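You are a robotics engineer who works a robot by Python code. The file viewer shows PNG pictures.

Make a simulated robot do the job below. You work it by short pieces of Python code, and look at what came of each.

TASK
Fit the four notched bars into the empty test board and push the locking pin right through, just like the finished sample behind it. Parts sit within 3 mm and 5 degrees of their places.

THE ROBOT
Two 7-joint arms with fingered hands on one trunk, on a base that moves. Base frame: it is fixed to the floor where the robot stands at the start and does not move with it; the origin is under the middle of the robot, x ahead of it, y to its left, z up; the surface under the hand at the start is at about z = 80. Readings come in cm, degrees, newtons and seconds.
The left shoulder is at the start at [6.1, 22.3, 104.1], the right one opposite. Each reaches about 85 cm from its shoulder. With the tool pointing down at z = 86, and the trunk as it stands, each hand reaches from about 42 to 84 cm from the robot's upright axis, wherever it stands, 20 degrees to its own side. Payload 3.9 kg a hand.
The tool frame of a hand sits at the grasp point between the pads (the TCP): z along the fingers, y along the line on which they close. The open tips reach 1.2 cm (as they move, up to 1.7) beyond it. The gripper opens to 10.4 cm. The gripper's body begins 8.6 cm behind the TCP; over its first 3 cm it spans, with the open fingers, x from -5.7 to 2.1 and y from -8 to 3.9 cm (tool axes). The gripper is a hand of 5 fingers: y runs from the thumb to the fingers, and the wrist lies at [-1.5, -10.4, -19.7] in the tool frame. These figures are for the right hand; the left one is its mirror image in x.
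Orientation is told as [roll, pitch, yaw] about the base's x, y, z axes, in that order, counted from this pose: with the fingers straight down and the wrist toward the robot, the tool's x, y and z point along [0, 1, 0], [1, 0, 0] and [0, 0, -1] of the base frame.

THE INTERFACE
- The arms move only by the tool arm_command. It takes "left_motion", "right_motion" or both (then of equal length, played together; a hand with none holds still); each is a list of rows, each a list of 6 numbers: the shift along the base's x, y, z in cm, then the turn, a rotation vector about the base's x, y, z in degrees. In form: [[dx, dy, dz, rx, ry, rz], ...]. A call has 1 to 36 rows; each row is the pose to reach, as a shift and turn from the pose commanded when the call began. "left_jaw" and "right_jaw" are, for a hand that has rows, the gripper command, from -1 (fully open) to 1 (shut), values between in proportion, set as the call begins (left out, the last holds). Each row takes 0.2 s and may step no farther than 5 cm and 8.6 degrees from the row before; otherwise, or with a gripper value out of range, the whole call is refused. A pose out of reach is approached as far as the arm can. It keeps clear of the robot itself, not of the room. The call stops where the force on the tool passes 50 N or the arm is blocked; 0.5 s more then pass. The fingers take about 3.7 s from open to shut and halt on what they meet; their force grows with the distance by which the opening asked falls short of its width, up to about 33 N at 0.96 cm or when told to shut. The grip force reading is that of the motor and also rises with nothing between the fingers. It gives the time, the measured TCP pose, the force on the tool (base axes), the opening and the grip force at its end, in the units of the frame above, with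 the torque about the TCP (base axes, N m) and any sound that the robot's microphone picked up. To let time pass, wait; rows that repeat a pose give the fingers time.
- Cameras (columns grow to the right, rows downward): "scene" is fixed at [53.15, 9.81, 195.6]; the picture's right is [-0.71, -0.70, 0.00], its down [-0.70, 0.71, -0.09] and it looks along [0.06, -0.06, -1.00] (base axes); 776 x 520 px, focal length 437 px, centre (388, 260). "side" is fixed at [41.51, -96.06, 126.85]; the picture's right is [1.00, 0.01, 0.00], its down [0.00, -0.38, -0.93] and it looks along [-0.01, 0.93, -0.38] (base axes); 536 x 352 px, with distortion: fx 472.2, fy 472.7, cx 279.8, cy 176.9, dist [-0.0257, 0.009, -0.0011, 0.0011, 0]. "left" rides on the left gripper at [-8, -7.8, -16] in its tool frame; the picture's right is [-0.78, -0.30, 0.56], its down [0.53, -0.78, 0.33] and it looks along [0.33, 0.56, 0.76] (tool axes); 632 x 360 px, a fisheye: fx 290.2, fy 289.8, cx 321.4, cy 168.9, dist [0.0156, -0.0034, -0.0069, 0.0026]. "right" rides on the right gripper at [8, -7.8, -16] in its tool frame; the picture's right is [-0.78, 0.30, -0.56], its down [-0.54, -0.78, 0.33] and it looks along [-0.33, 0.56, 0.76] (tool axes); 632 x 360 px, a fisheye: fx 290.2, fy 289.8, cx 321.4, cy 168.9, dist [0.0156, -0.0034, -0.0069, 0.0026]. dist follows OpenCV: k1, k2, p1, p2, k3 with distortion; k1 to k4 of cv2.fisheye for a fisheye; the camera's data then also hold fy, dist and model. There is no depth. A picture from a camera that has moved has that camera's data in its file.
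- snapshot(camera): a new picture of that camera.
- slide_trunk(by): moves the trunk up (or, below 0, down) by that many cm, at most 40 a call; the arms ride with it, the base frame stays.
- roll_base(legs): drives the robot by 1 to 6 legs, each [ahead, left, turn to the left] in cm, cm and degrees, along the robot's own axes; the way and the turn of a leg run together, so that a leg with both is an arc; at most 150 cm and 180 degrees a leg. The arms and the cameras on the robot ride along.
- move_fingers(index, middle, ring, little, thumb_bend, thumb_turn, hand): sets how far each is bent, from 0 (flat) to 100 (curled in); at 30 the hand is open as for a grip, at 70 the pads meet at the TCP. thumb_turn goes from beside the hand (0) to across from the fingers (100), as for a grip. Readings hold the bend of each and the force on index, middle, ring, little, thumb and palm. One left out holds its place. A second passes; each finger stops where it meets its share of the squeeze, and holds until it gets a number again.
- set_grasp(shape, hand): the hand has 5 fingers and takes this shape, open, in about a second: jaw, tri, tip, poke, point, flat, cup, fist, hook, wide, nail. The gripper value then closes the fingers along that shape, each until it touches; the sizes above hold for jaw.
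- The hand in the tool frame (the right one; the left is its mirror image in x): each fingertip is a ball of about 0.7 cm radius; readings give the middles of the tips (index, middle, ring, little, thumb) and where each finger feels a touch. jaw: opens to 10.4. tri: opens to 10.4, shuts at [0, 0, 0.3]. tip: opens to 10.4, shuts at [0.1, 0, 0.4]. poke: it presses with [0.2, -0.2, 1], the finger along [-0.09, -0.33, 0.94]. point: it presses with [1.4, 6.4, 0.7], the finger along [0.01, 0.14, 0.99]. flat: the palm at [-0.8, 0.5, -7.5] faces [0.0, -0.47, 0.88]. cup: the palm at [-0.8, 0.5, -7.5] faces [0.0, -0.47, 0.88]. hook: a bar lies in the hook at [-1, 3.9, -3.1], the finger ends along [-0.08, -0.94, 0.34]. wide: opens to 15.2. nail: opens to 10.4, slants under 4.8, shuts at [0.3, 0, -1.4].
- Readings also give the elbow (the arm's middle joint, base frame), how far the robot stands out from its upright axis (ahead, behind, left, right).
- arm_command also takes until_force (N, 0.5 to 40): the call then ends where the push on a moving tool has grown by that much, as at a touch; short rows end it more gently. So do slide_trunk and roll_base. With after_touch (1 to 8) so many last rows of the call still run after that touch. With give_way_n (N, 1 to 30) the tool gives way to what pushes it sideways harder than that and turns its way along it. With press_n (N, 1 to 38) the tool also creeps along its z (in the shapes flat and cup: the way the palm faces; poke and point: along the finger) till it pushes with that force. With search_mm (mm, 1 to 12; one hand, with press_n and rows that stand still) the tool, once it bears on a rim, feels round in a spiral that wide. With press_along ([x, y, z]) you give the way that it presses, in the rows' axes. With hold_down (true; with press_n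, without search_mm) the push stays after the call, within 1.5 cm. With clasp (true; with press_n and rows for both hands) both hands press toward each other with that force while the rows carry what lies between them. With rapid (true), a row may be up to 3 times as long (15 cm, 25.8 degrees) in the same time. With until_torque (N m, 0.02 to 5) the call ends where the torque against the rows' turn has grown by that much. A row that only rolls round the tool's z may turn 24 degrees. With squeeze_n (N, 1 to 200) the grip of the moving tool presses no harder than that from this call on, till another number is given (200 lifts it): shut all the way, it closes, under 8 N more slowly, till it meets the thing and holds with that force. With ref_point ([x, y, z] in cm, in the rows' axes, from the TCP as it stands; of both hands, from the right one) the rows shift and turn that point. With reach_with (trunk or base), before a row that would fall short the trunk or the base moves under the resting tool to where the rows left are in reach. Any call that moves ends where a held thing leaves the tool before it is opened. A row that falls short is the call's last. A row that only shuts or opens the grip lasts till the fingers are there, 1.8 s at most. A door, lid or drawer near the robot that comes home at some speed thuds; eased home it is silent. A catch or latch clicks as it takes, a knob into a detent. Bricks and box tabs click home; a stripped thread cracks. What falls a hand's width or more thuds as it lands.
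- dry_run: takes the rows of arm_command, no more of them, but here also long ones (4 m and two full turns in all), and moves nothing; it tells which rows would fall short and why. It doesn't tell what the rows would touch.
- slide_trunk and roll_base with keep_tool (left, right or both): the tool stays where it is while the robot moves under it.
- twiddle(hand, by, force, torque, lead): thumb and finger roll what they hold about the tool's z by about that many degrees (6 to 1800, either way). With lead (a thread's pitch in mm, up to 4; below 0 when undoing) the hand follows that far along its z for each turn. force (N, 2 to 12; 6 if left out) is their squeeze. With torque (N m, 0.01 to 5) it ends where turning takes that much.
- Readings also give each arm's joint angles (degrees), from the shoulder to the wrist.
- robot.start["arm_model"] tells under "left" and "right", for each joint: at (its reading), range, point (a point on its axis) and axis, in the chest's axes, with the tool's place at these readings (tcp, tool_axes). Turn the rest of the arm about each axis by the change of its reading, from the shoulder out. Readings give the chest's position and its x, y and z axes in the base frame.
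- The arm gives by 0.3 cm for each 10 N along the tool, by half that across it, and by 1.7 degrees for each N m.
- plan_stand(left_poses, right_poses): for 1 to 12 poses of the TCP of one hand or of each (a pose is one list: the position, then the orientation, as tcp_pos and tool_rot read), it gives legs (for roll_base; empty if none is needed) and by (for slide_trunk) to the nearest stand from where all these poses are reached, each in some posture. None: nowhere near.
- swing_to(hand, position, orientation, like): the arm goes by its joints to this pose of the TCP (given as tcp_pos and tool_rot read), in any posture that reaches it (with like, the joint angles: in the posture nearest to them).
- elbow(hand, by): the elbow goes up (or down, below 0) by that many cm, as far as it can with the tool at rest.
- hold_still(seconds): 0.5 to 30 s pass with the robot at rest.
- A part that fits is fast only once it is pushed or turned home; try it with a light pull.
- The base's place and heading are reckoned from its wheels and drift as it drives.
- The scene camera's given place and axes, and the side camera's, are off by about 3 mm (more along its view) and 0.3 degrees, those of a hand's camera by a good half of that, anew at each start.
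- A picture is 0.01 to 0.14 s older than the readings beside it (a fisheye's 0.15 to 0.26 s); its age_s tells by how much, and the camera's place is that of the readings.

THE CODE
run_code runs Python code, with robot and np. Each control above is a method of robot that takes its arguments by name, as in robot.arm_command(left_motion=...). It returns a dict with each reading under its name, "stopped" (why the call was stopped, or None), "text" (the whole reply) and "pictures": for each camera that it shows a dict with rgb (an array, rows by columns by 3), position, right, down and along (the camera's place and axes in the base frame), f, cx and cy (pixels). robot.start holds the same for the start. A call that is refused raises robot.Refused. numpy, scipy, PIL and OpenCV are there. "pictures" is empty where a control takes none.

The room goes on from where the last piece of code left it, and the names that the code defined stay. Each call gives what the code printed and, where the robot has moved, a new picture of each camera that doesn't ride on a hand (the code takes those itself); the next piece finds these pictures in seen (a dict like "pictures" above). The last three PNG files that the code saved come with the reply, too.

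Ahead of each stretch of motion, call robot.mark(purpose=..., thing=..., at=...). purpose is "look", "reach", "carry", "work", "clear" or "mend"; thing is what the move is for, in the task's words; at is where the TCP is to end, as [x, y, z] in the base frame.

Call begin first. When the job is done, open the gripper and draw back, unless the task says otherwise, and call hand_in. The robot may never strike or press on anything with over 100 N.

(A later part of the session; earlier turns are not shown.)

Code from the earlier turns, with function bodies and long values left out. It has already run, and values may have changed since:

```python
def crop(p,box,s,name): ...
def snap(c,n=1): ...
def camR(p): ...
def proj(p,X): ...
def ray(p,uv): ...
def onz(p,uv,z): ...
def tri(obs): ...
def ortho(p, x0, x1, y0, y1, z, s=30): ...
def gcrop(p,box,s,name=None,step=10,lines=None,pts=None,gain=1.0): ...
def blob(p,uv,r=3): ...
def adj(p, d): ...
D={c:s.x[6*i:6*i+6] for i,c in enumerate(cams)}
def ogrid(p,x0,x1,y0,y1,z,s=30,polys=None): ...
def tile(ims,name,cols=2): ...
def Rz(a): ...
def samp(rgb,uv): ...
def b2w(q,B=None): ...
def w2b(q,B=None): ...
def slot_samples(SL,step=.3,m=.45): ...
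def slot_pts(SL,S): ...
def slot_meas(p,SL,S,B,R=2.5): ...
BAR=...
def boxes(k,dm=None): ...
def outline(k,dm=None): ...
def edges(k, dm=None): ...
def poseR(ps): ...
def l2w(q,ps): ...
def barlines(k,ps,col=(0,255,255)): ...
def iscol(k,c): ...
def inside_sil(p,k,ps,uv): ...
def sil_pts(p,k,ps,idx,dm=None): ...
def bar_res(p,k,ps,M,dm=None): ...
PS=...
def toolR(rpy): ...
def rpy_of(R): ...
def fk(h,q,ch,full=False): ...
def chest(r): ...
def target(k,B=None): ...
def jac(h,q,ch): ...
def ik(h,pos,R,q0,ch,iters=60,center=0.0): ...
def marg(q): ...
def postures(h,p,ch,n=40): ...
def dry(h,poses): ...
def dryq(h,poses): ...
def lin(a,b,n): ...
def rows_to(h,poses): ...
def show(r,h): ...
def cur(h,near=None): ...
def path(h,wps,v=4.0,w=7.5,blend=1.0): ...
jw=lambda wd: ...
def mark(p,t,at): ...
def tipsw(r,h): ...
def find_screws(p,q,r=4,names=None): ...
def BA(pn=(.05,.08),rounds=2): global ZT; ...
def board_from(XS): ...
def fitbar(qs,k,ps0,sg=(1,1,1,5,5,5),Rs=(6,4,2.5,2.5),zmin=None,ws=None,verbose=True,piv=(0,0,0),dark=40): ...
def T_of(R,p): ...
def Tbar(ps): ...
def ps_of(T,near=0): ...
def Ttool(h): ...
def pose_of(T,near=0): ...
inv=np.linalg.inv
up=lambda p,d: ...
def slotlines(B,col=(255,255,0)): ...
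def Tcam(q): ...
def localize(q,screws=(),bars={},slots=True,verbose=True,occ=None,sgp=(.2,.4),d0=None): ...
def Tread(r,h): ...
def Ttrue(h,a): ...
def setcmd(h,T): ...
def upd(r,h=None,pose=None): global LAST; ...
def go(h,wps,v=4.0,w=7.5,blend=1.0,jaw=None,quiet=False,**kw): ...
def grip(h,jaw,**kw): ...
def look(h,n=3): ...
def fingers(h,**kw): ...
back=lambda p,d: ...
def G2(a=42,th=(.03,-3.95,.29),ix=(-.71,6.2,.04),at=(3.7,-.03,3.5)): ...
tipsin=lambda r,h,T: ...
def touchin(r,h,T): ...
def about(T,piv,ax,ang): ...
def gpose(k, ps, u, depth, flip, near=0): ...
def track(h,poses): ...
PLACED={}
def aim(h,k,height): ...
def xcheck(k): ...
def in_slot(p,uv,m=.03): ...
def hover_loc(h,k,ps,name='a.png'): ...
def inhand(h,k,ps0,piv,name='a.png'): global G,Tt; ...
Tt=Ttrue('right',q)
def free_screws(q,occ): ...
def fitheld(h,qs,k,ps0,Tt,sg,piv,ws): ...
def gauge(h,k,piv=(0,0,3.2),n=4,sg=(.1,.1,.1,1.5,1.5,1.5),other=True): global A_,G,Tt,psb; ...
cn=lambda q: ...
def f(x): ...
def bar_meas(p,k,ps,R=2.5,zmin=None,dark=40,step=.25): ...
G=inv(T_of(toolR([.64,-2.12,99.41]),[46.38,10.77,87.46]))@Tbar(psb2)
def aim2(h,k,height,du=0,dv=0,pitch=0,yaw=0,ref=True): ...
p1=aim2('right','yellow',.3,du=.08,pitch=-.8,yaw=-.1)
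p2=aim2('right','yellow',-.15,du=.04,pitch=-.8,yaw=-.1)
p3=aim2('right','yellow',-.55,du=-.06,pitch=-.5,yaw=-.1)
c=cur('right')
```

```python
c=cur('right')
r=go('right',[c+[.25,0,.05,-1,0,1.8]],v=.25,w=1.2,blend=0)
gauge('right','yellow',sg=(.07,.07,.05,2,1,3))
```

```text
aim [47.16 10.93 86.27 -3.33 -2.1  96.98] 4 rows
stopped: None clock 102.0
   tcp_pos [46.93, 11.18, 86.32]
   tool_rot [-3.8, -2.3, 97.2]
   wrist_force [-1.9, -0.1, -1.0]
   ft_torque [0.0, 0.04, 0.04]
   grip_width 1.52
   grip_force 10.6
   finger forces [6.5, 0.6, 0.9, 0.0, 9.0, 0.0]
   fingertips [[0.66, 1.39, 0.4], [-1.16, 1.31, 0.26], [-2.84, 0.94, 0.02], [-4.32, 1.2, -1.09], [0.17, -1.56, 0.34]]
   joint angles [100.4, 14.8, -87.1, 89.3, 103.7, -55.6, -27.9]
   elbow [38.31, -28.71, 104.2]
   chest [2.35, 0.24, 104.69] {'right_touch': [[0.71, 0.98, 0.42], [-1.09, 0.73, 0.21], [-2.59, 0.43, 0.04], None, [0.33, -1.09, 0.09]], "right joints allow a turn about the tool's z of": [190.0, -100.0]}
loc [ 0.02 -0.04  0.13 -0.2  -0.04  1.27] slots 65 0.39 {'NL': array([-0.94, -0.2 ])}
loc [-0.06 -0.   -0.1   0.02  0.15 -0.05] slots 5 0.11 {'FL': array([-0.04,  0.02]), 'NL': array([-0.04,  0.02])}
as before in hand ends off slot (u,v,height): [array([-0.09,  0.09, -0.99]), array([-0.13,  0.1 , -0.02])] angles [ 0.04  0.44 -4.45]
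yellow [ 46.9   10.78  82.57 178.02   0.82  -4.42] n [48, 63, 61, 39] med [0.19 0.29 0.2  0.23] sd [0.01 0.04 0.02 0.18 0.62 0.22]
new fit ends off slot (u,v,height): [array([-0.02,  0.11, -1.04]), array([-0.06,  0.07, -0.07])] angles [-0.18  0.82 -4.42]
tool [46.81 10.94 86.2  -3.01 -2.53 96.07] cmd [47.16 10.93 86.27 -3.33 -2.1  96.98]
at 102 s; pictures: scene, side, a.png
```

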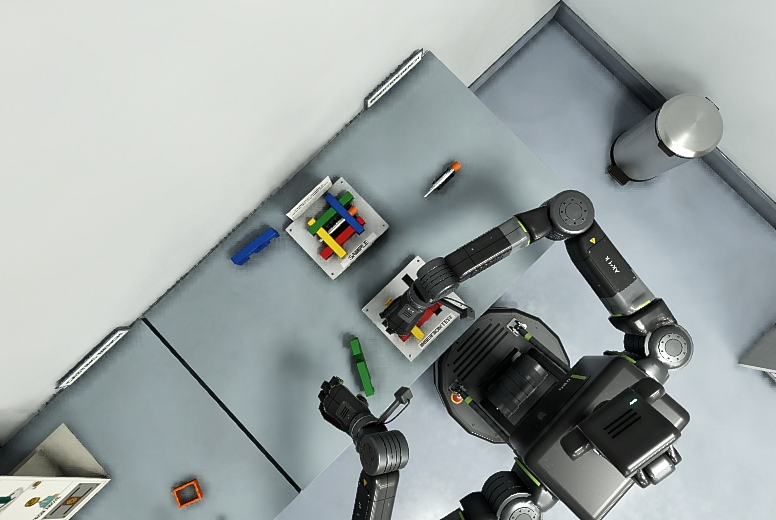

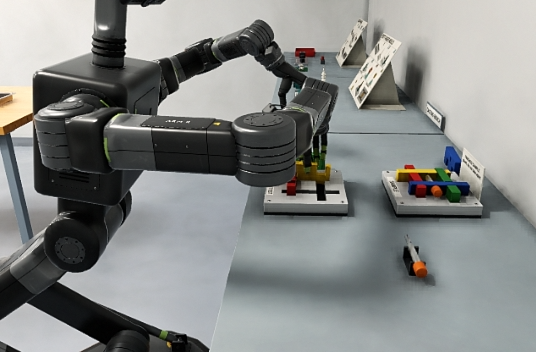

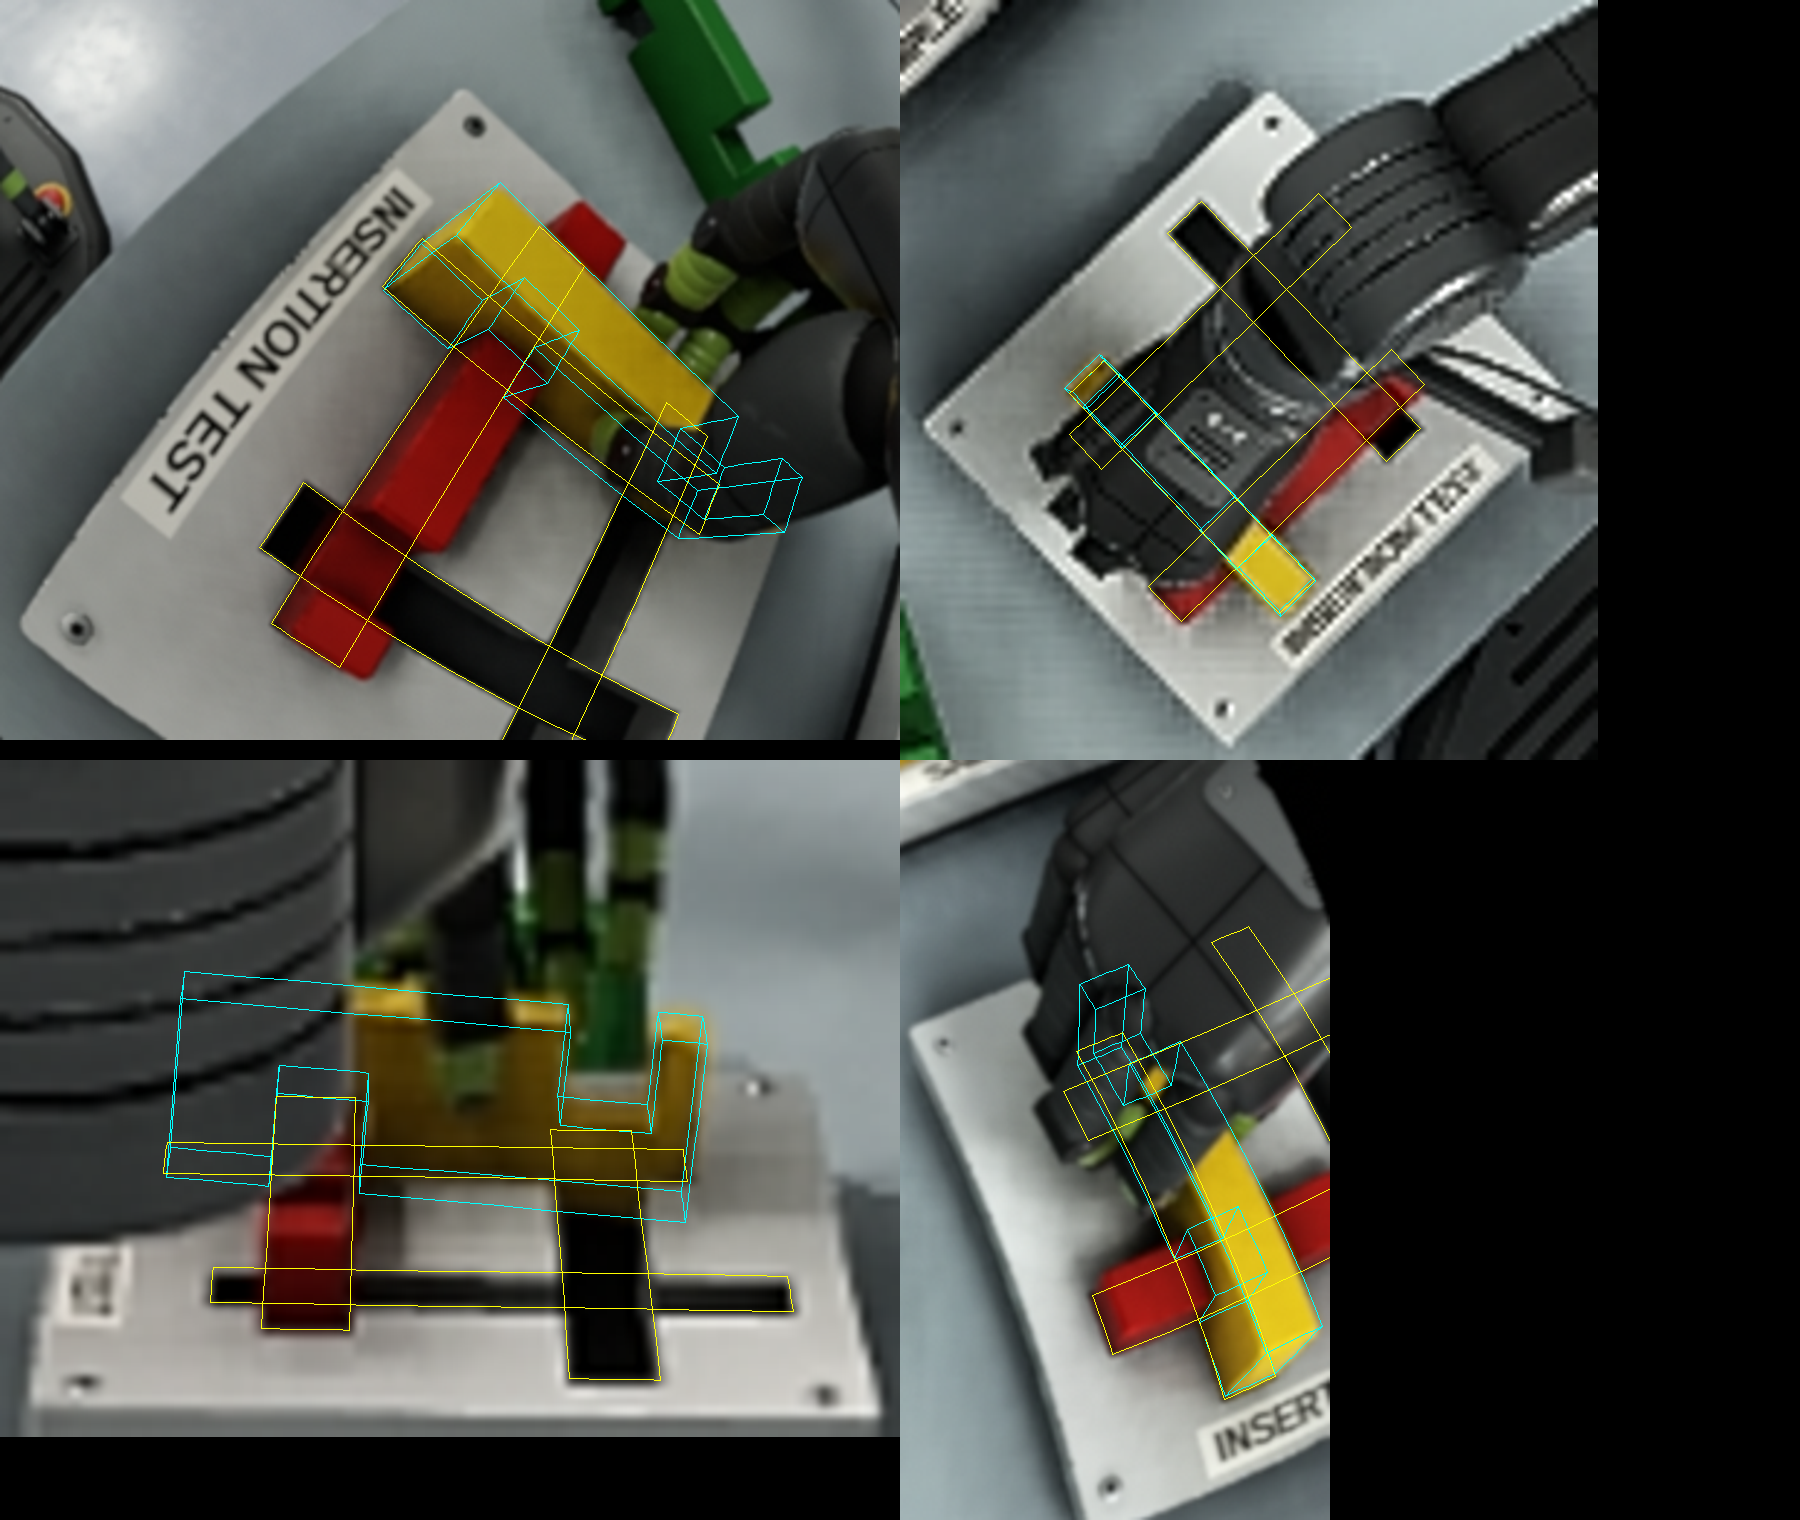

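```python
c=cur('right')
r=go('right',[c+[-.08,0,-.4,-3,0,.5]],v=.25,w=1.2,blend=0)
gauge('right','yellow',sg=(.07,.07,.05,2,1,3))
```

```text
aim [47.08 10.93 85.87 -6.33 -2.1  97.48] 5 rows
stopped: None clock 103.5
   tcp_pos [46.86, 11.22, 85.9]
   tool_rot [-6.7, -2.5, 97.4]
   wrist_force [-3.8, -0.1, 0.1]
   ft_torque [-0.01, 0.04, -0.02]
   grip_width 1.6
   grip_force 11.1
   finger forces [7.5, 1.1, 1.2, 0.0, 11.4, 0.0]
   fingertips [[0.66, 1.39, 0.4], [-1.12, 1.23, 0.37], [-2.84, 0.94, 0.02], [-4.32, 1.2, -1.09], [0.05, -1.47, 0.29]]
   joint angles [100.5, 15.5, -88.0, 91.8, 100.3, -53.2, -26.5]
   elbow [38.18, -29.17, 104.39]
   chest [2.32, 0.21, 104.7] {'right_touch': [[0.66, 0.95, 0.39], [-1.01, 0.74, 0.19], [-2.62, 0.58, 0.1], None, [0.09, -1.05, 0.21]], "right joints allow a turn about the tool's z of": [190.0, -120.0]}
loc [ 0.25  0.06  0.1  -0.19 -0.32  0.19] slots 66 0.44 {'NL': array([-0.6 , -0.32]), 'NR': array([-0.83, -0.25])}
loc [-0.13  0.02 -0.09 -0.08  0.22 -0.29] slots 3 0.35 {'FL': array([0.42, 0.18]), 'NL': array([-0.16,  0.31])}
as before in hand ends off slot (u,v,height): [array([-0.3 , -0.12, -1.06]), array([-0.31,  0.06, -0.82])] angles [ 0.83  0.89 -1.12]
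yellow [ 46.89  10.88  82.25 178.19   1.21  -4.14] n [48, 59, 59, 36] med [0.17 0.21 0.18 0.26] sd [0.01 0.04 0.02 0.19 0.63 0.23]
new fit ends off slot (u,v,height): [array([-0.01, -0.  , -1.33]), array([-0.05, -0.  , -0.42])] angles [-0.01  1.21 -4.14]
tool [46.88 11.06 85.84 -6.27 -2.   97.2 ] cmd [47.08 10.93 85.87 -6.33 -2.1  97.48]
at 104 s; pictures: scene, side, a.png
```

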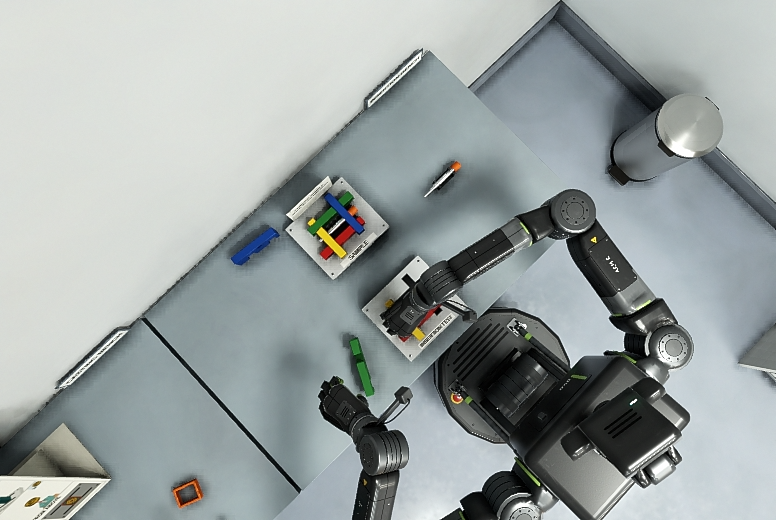

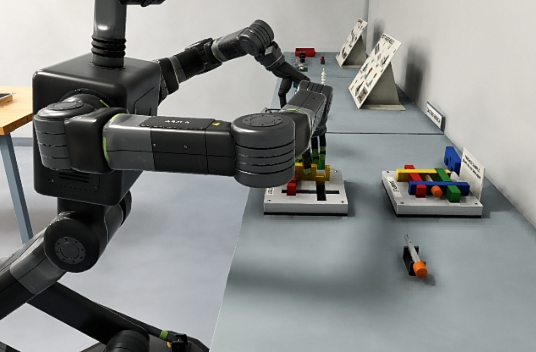

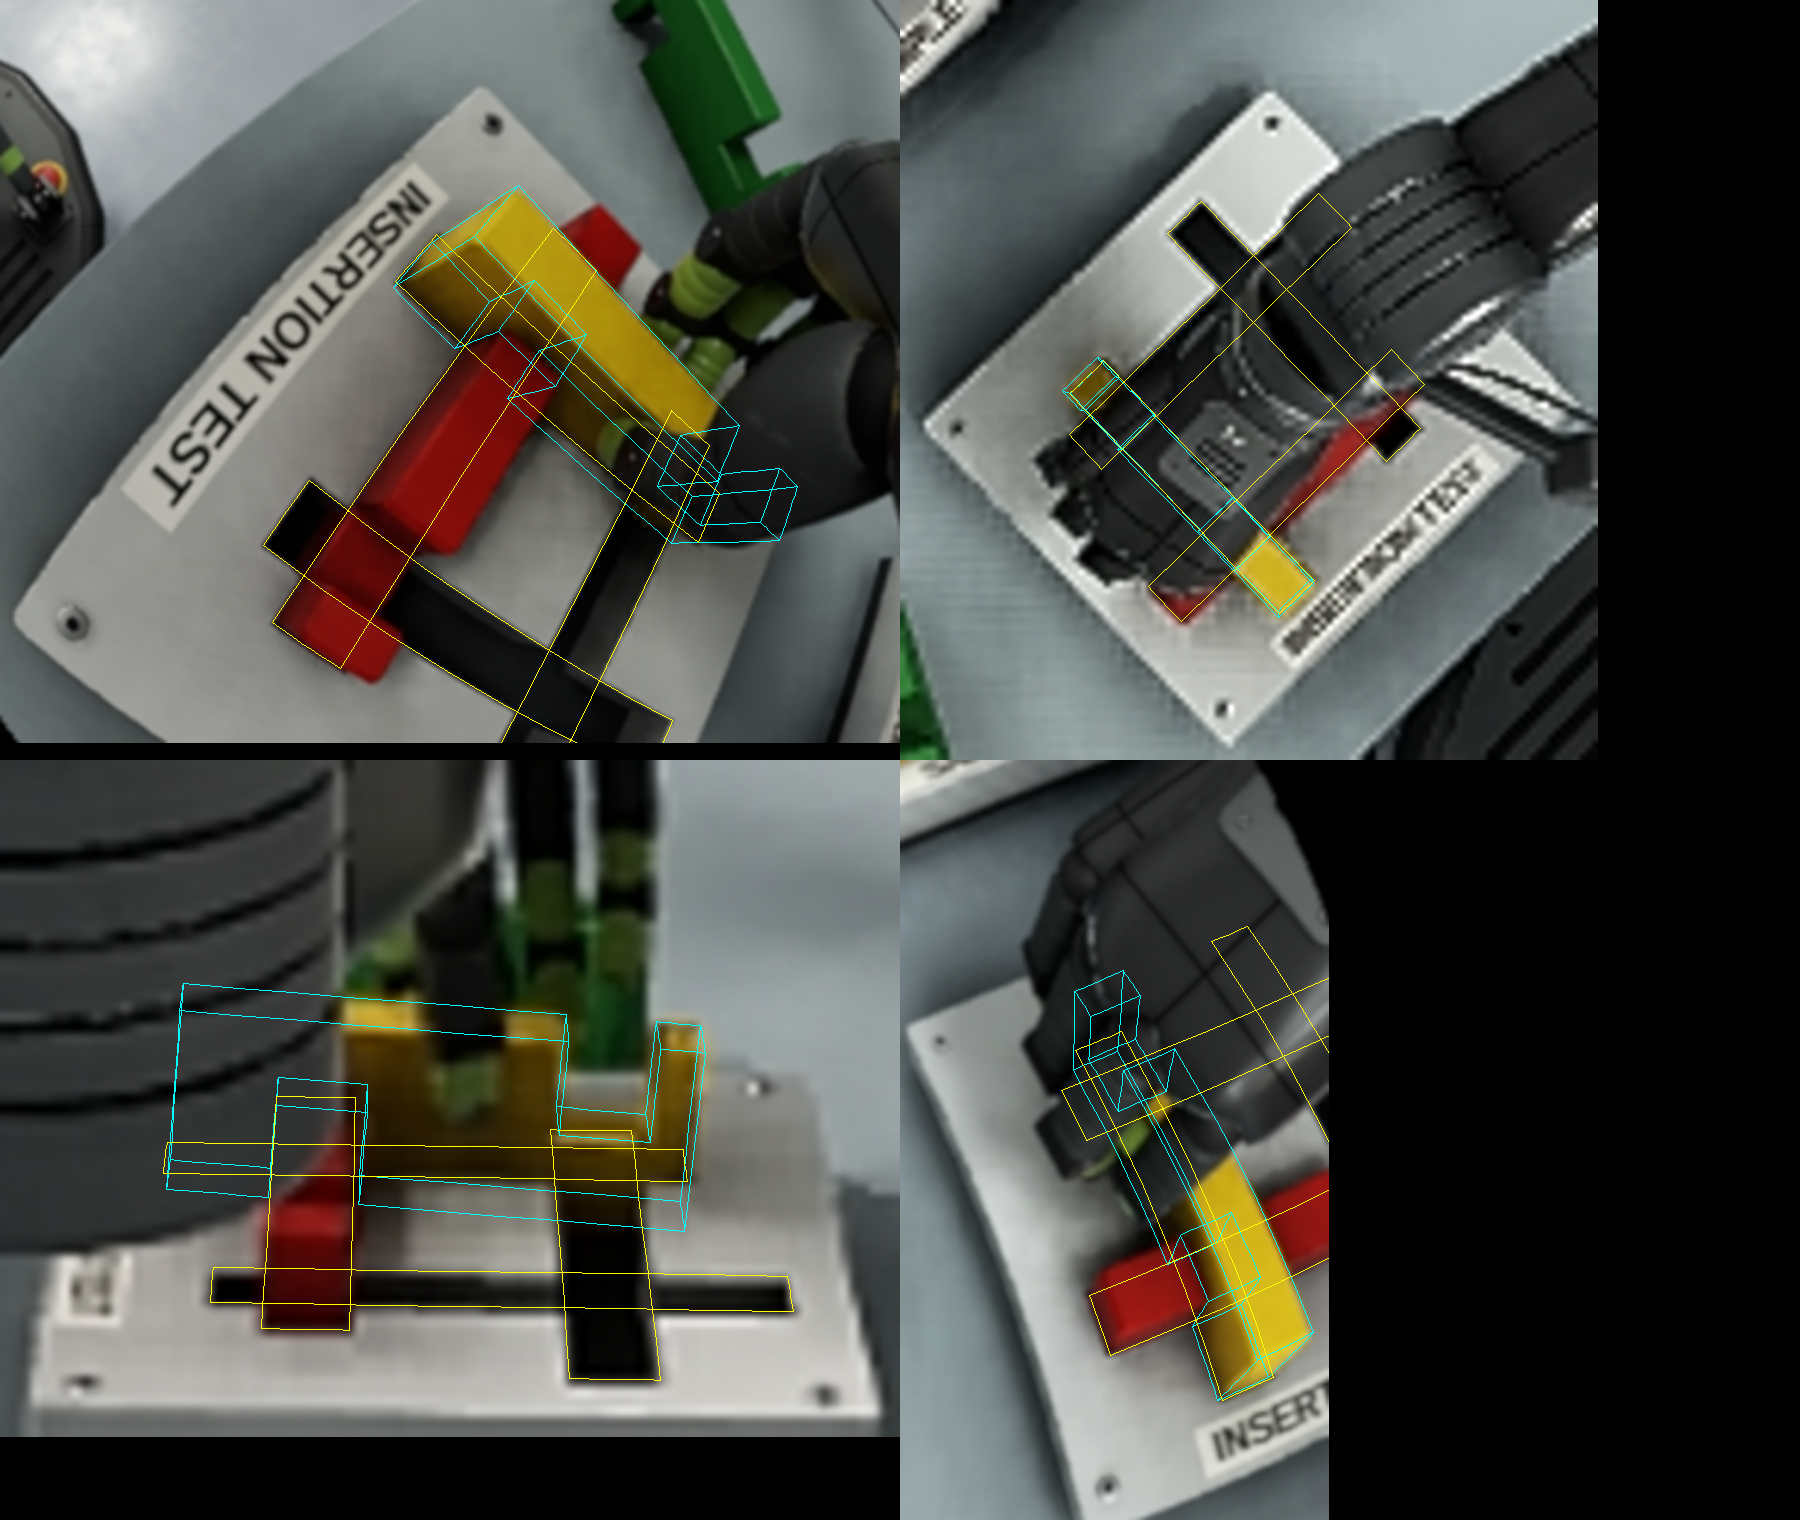

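```python
c=cur('right')
r=go('right',[c+[-.3,0,-.25,0,0,-.3],c+[-.45,0,-1.15,0,0,-.3]],v=.3,w=1.2,blend=0,until_force=8)
gauge('right','yellow',sg=(.07,.07,.05,2,1,3))
```

```text
aim [46.63 10.93 84.72 -6.33 -2.1  97.18] 7 rows
stopped: None clock 105.4
   tcp_pos [46.47, 11.05, 84.75]
   tool_rot [-6.9, -2.4, 97.4]
   wrist_force [-0.5, 1.1, 0.7]
   ft_torque [0.01, -0.03, -0.02]
   grip_width 1.59
   grip_force 10.6
   finger forces [7.6, 1.5, 1.5, 0.0, 11.2, 0.0]
   fingertips [[0.66, 1.39, 0.4], [-1.02, 1.34, 0.21], [-2.84, 0.94, 0.02], [-4.32, 1.2, -1.09], [0.0, -1.58, 0.33]]
   joint angles [99.4, 16.0, -88.7, 92.9, 98.7, -52.1, -25.8]
   elbow [37.98, -29.42, 103.42]
   chest [2.37, 0.23, 104.7] {'right_touch': [[0.54, 0.97, 0.28], [-1.05, 0.65, 0.14], [-2.68, 0.52, -0.02], None, [-0.11, -1.06, 0.01]], "right joints allow a turn about the tool's z of": [190.0, -140.0]}
loc [ 0.19 -0.01  0.11 -0.18 -0.3   0.08] slots 61 0.44 {'NL': array([-0.79, -0.21]), 'NR': array([-0.9 , -0.14])}
loc [-0.04  0.01 -0.13  0.03  0.07 -0.01] slots 0 None {'FL': array([-0.02, -0.08]), 'NL': array([0.03, 0.08])}
as before in hand ends off slot (u,v,height): [array([ 0.3 ,  0.1 , -2.41]), array([ 0.27,  0.09, -1.57])] angles [-0.04  1.03 -3.85]
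yellow [ 46.95  10.73  81.19 178.09   1.68   0.18] n [41, 44, 52, 19] med [0.24 0.32 0.24 0.2 ] sd [0.02 0.08 0.02 0.21 1.05 0.28]
new fit ends off slot (u,v,height): [array([-0.09,  0.15, -1.97]), array([-0.09,  0.13, -2.01])] angles [-0.11  1.68  0.18]
tool [46.54 10.97 84.73 -6.58 -2.13 97.18] cmd [46.63 10.93 84.72 -6.33 -2.1  97.18]
at 105 s; pictures: scene, side, a.png
```

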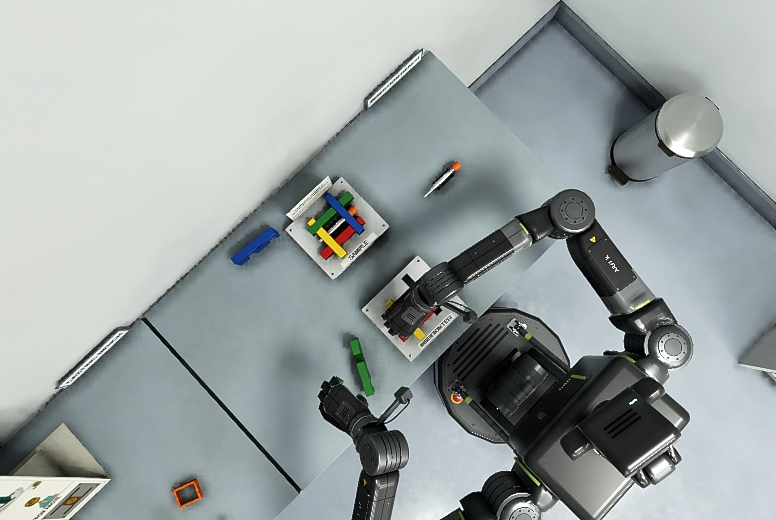

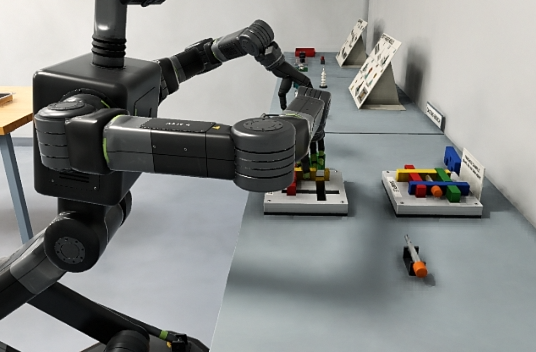

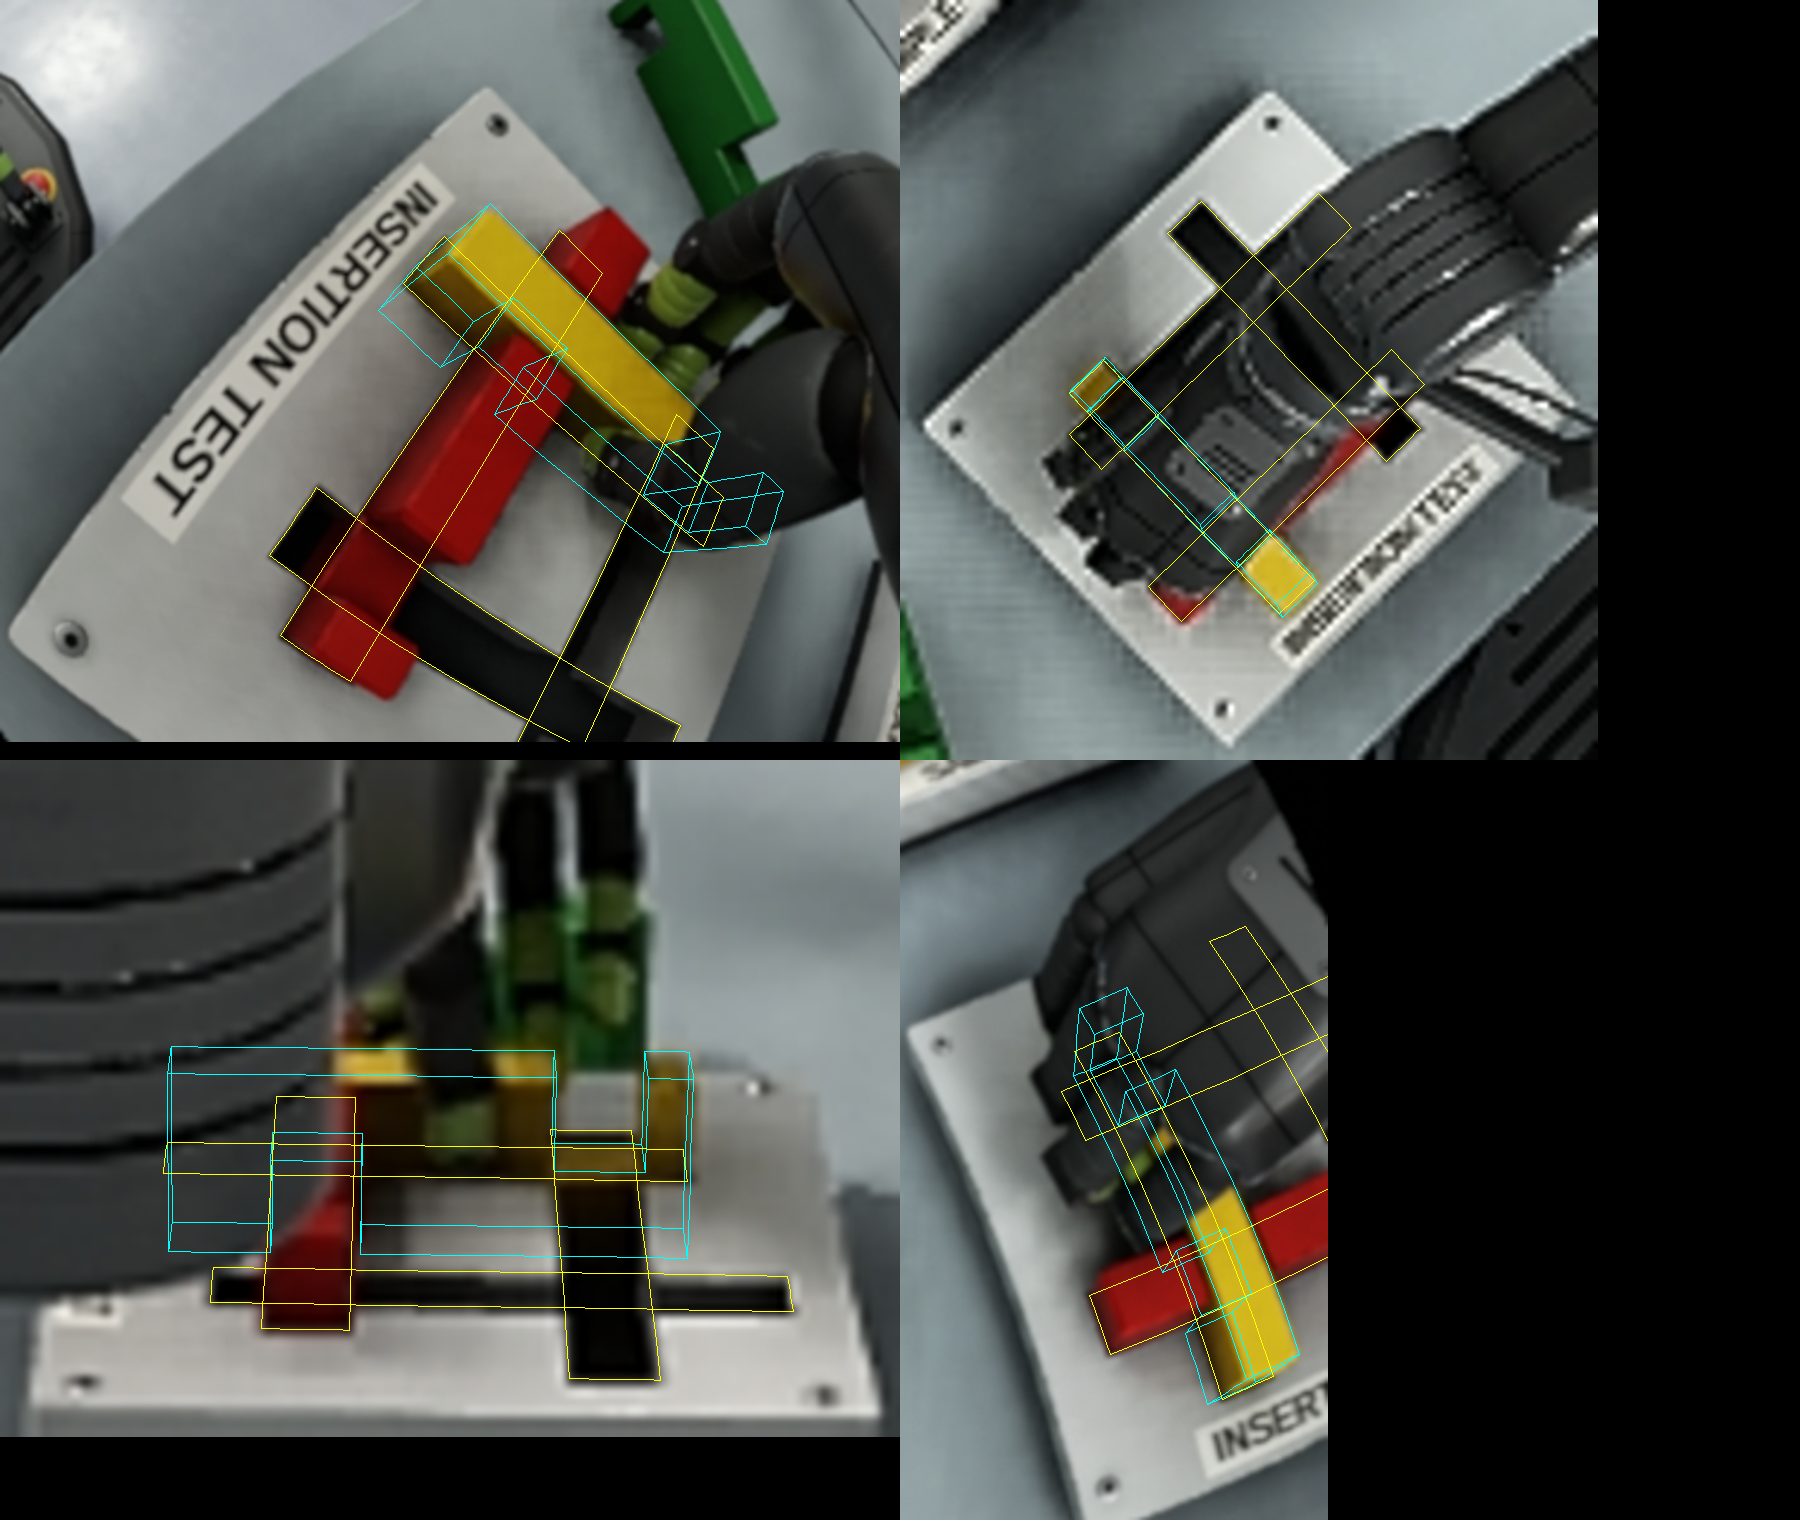

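```python
park=np.array([52,-19,99,0,0,15.])
mark('clear','yellow notched bar',park)
r=grip('right',jw(3.0))
c=cur('right')
r=go('right',[up(c,5.5),park],v=4,w=7.5,quiet=True,blend=.8); print(r['stopped'],r['right_tcp_pos'],r['right_tool_rot'])
def survey(ksel,hands=('left','right'),name='b.png'):
    occ={k:target(k) for k in list(PLACED)+ksel}
    qs=[adj(snap(c,4),D[c]) for c in('scene','side')]
    for h in hands:
        o=look(h,4); qs.append(localize(o,free_screws(o,occ),{},occ=occ))
    out={}
    for k in ksel:
        ps=fitbar(qs,k,target(k),sg=(.1,.1,.3,.5,1,2),Rs=(2.5,2.5),zmin=83.6); tg=target(k); out[k]=ps
        print('   ends',[(l2w([u,0,0],ps)-tg[:3])@poseR(tg)-[u,0,2] for u in BAR[k]['u']])
    ims=[]
    for p in qs:
        uv=proj(p,b2w([[x,y,z] for x in(-9,9) for y in(-10,10) for z in(0,3)])); H,W=p['rgb'].shape[:2]
        box=(int(max(0,uv[:,0].min()-5)),int(max(0,uv[:,1].min()-5)),int(min(W,uv[:,0].max()+5)),int(min(H,uv[:,1].max()+5)))
        if box[2]-box[0]>10 and box[3]-box[1]>10: ims.append(gcrop(p,box,min(750/(box[2]-box[0]),650/(box[3]-box[1])),step=0))
    tile(ims,name); return out
PLACED['yellow']=target('yellow')
o=survey(['red','yellow'])
gp=gpose('green',PS['green'],1.4,1.0,-1); E=gpose('green',target('green'),1.4,1.0,-1); print(gp,E)
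print(dryq('left',path('left',[up(gp,4)])+[gp,up(gp,6)]+lin(up(gp,6),up(E,6),8)+[E]))
```

```text
stopped: None clock 106.7
   tcp_pos [46.58, 11.03, 84.59]
   tool_rot [-6.8, -2.4, 97.4]
   wrist_force [1.0, -0.8, -0.3]
   ft_torque [0.0, 0.02, 0.0]
   grip_width 2.96
   grip_force 0.1
   finger forces [0.0, 0.1, 0.0, 0.0, 0.1, 0.0]
   fingertips [[0.57, 2.19, 0.41], [-1.03, 2.14, 0.36], [-2.77, 2.32, 0.03], [-4.16, 2.36, -1.3], [0.01, -2.29, 0.28]]
   joint angles [99.3, 15.8, -88.7, 92.8, 98.7, -52.1, -26.0]
   elbow [38.24, -29.37, 103.46]
   chest [2.37, 0.22, 104.69] {'left_mean force': [-0.12, -0.12, 0.01], 'right_mean force': [-0.12, 0.2, 0.85], "right joints allow a turn about the tool's z of": [190.0, -140.0]}
None [52.0, -18.82, 98.8] [-0.9, -0.2, 15.5]
loc [-0.04 -0.02 -0.12  0.05  0.13 -0.02] slots 60 0.09 {'FL': array([-0.19,  0.17]), 'NL': array([-0.21,  0.41])}
loc [-0.08 -0.02  0.15  0.09 -0.09 -0.05] slots 100 0.15 {'FR': array([0.59, 0.46]), 'FL': array([ 0.42, -0.16]), 'NR': array([0.19, 0.86])}
red [43.38  7.13 81.34 88.17 -0.01  0.87] n [66, 69, 28, 82] rms [0.18 0.19 0.15 0.22] sd [0.03 0.04 0.06 0.08 0.48 0.58]
   ends [array([-0.07, -0.02, -1.74]), array([-0.07, -0.02, -1.96])]
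yellow [ 46.86  10.86  81.16 178.09  -0.23  -0.61] n [91, 79, 57, 54] rms [0.3  0.3  0.22 0.25] sd [0.01 0.05 0.01 0.12 0.66 0.22]
   ends [array([ 0.  ,  0.02, -2.08]), array([-0.  , -0.  , -1.94])]
[45.94 27.03 83.77  0.    0.   62.37] [50.08  5.59 84.73  0.    0.   -1.8 ]
every row is in reach
at 111 s; pictures: scene, side, b.png
```

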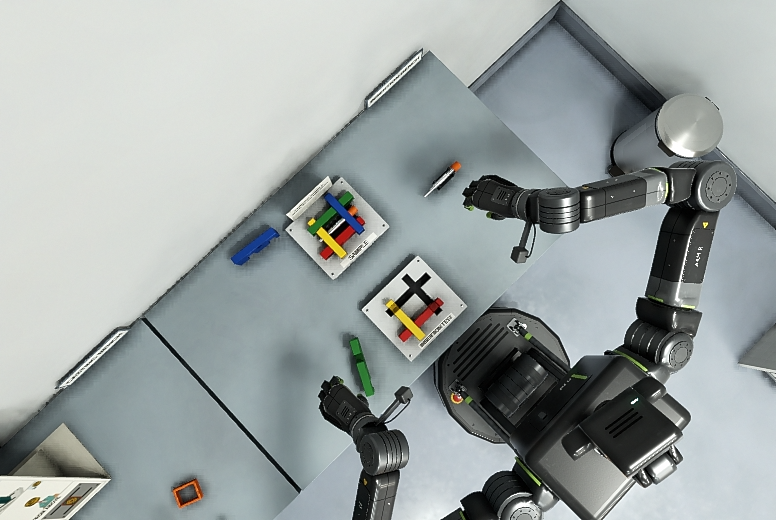

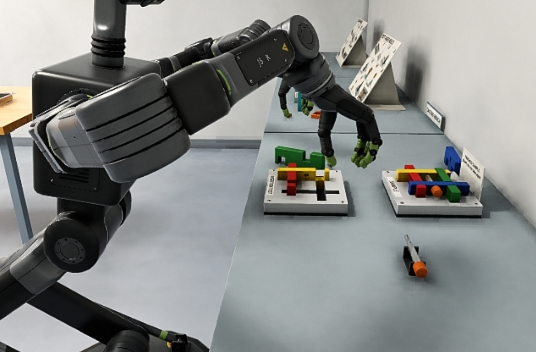

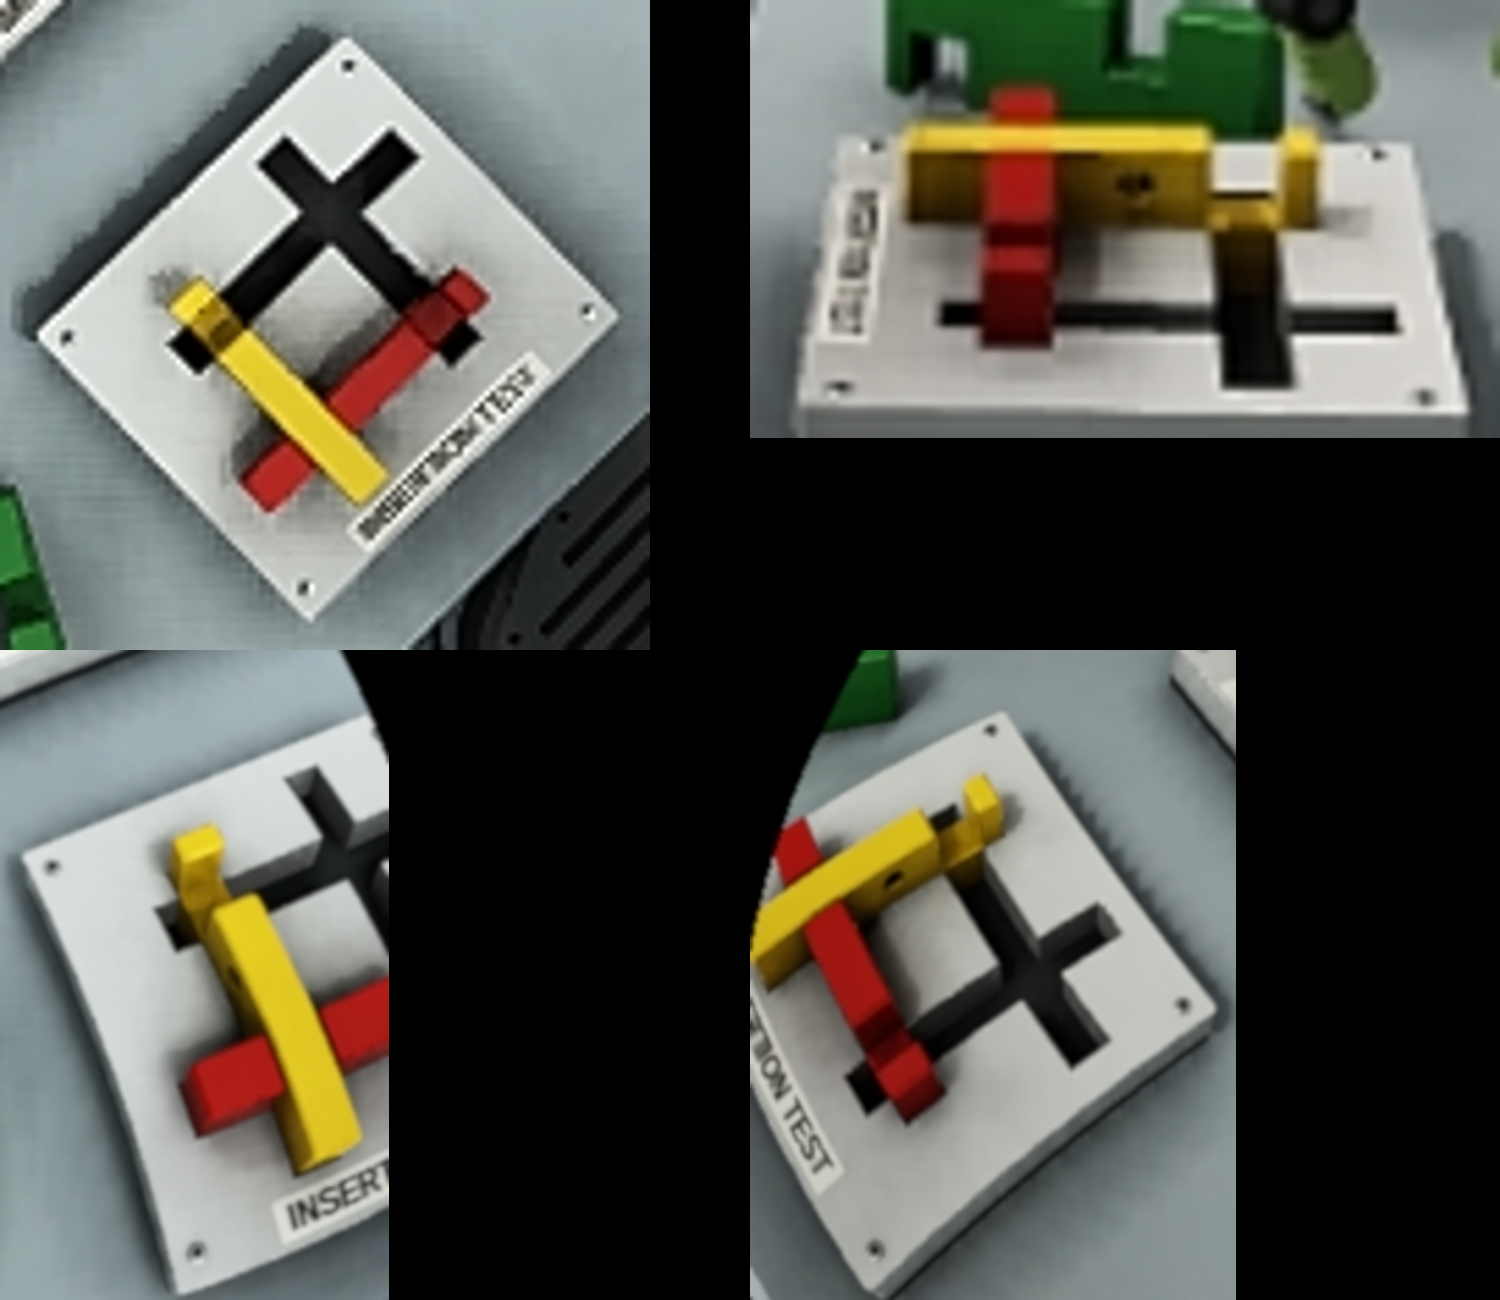

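```python
gp=gpose('green',PS['green'],1.3,1.0,-1)
mark('reach','green notched bar',gp)
r=go('left',[up(gp,6),up(gp,3.5)],v=3,w=8,quiet=True)
Tt,e=hover_loc('left','green',PS['green'],'b.png')
setcmd('left',Tt)
r=go('left',[up(gp,-.05)],v=2,quiet=True)
Tt,e=hover_loc('left','green',PS['green'])
if abs(e[1])<.25 and abs(e[2]-3.55)<.22 and abs(e[0]-1.3)<.25:
    G=inv(Tt)@Tbar(PS['green'])
    r=grip('left',jw(1.25),squeeze_n=12)
    ps=inhand('left','green',None,(1.3,0,3.2))
```

```text
loc [ 0.08  0.2  -0.13 -0.05  0.06 -0.1 ] slots 0 None {}
tool [45.75 27.43 86.89  0.48 -0.24 62.64] tcp in bar [1.05 0.27 6.67]
loc [ 0.03  0.12 -0.2  -0.03  0.03 -0.06] slots 0 None {}
tool [45.97 27.07 83.99  0.13 -0.14 62.42] tcp in bar [1.41 0.05 3.77]
stopped: None clock 115.5
   tcp_pos [45.87, 26.96, 83.85]
   tool_rot [0.0, -0.1, 62.4]
   wrist_force [0.3, 0.9, 0.9]
   ft_torque [0.02, -0.01, 0.0]
   grip_width 1.89
   grip_force 12.3
   finger forces [5.1, 2.7, 1.6, 0.0, 9.2, 0.1]
   fingertips [[-0.59, 1.58, 0.4], [1.03, 1.49, 0.41], [2.8, 1.35, -0.01], [4.2, 1.39, -1.2], [-0.13, -1.49, 0.29]]
   joint angles [117.6, 49.0, -111.4, 123.2, 68.6, -103.3, 133.8]
   elbow [28.3, 46.02, 110.12]
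   chest [2.27, -0.01, 104.84] {'left_mean force': [-0.06, -0.26, 0.0], 'left_touch': [[-0.57, 1.16, 0.42], [0.96, 0.99, 0.37], [2.77, 0.8, 0.03], None, [-0.14, -0.87, 0.17]], 'right_mean force': [-0.02, -0.15, 0.08], "left joints allow a turn about the tool's z of": [280.0, -50.0]}
green [ 44.79  27.71  80.29 -22.9   -1.43  -0.49] n [89] rms [0.11] sd [0.01 0.01 0.03 0.12 0.21 0.18]
touch in bar [array([1.99, 1.12, 3.24]), array([0.45, 1.07, 3.31]), array([-1.37,  1.02,  3.67]), None, array([ 1.39, -0.88,  3.45])] tcp in bar [ 1.33 -0.    3.64]
tool pose at place [50.08  5.67 84.82  0.79 -1.54 -6.56]
at 115 s; pictures: scene, side, b.png, a.png
```

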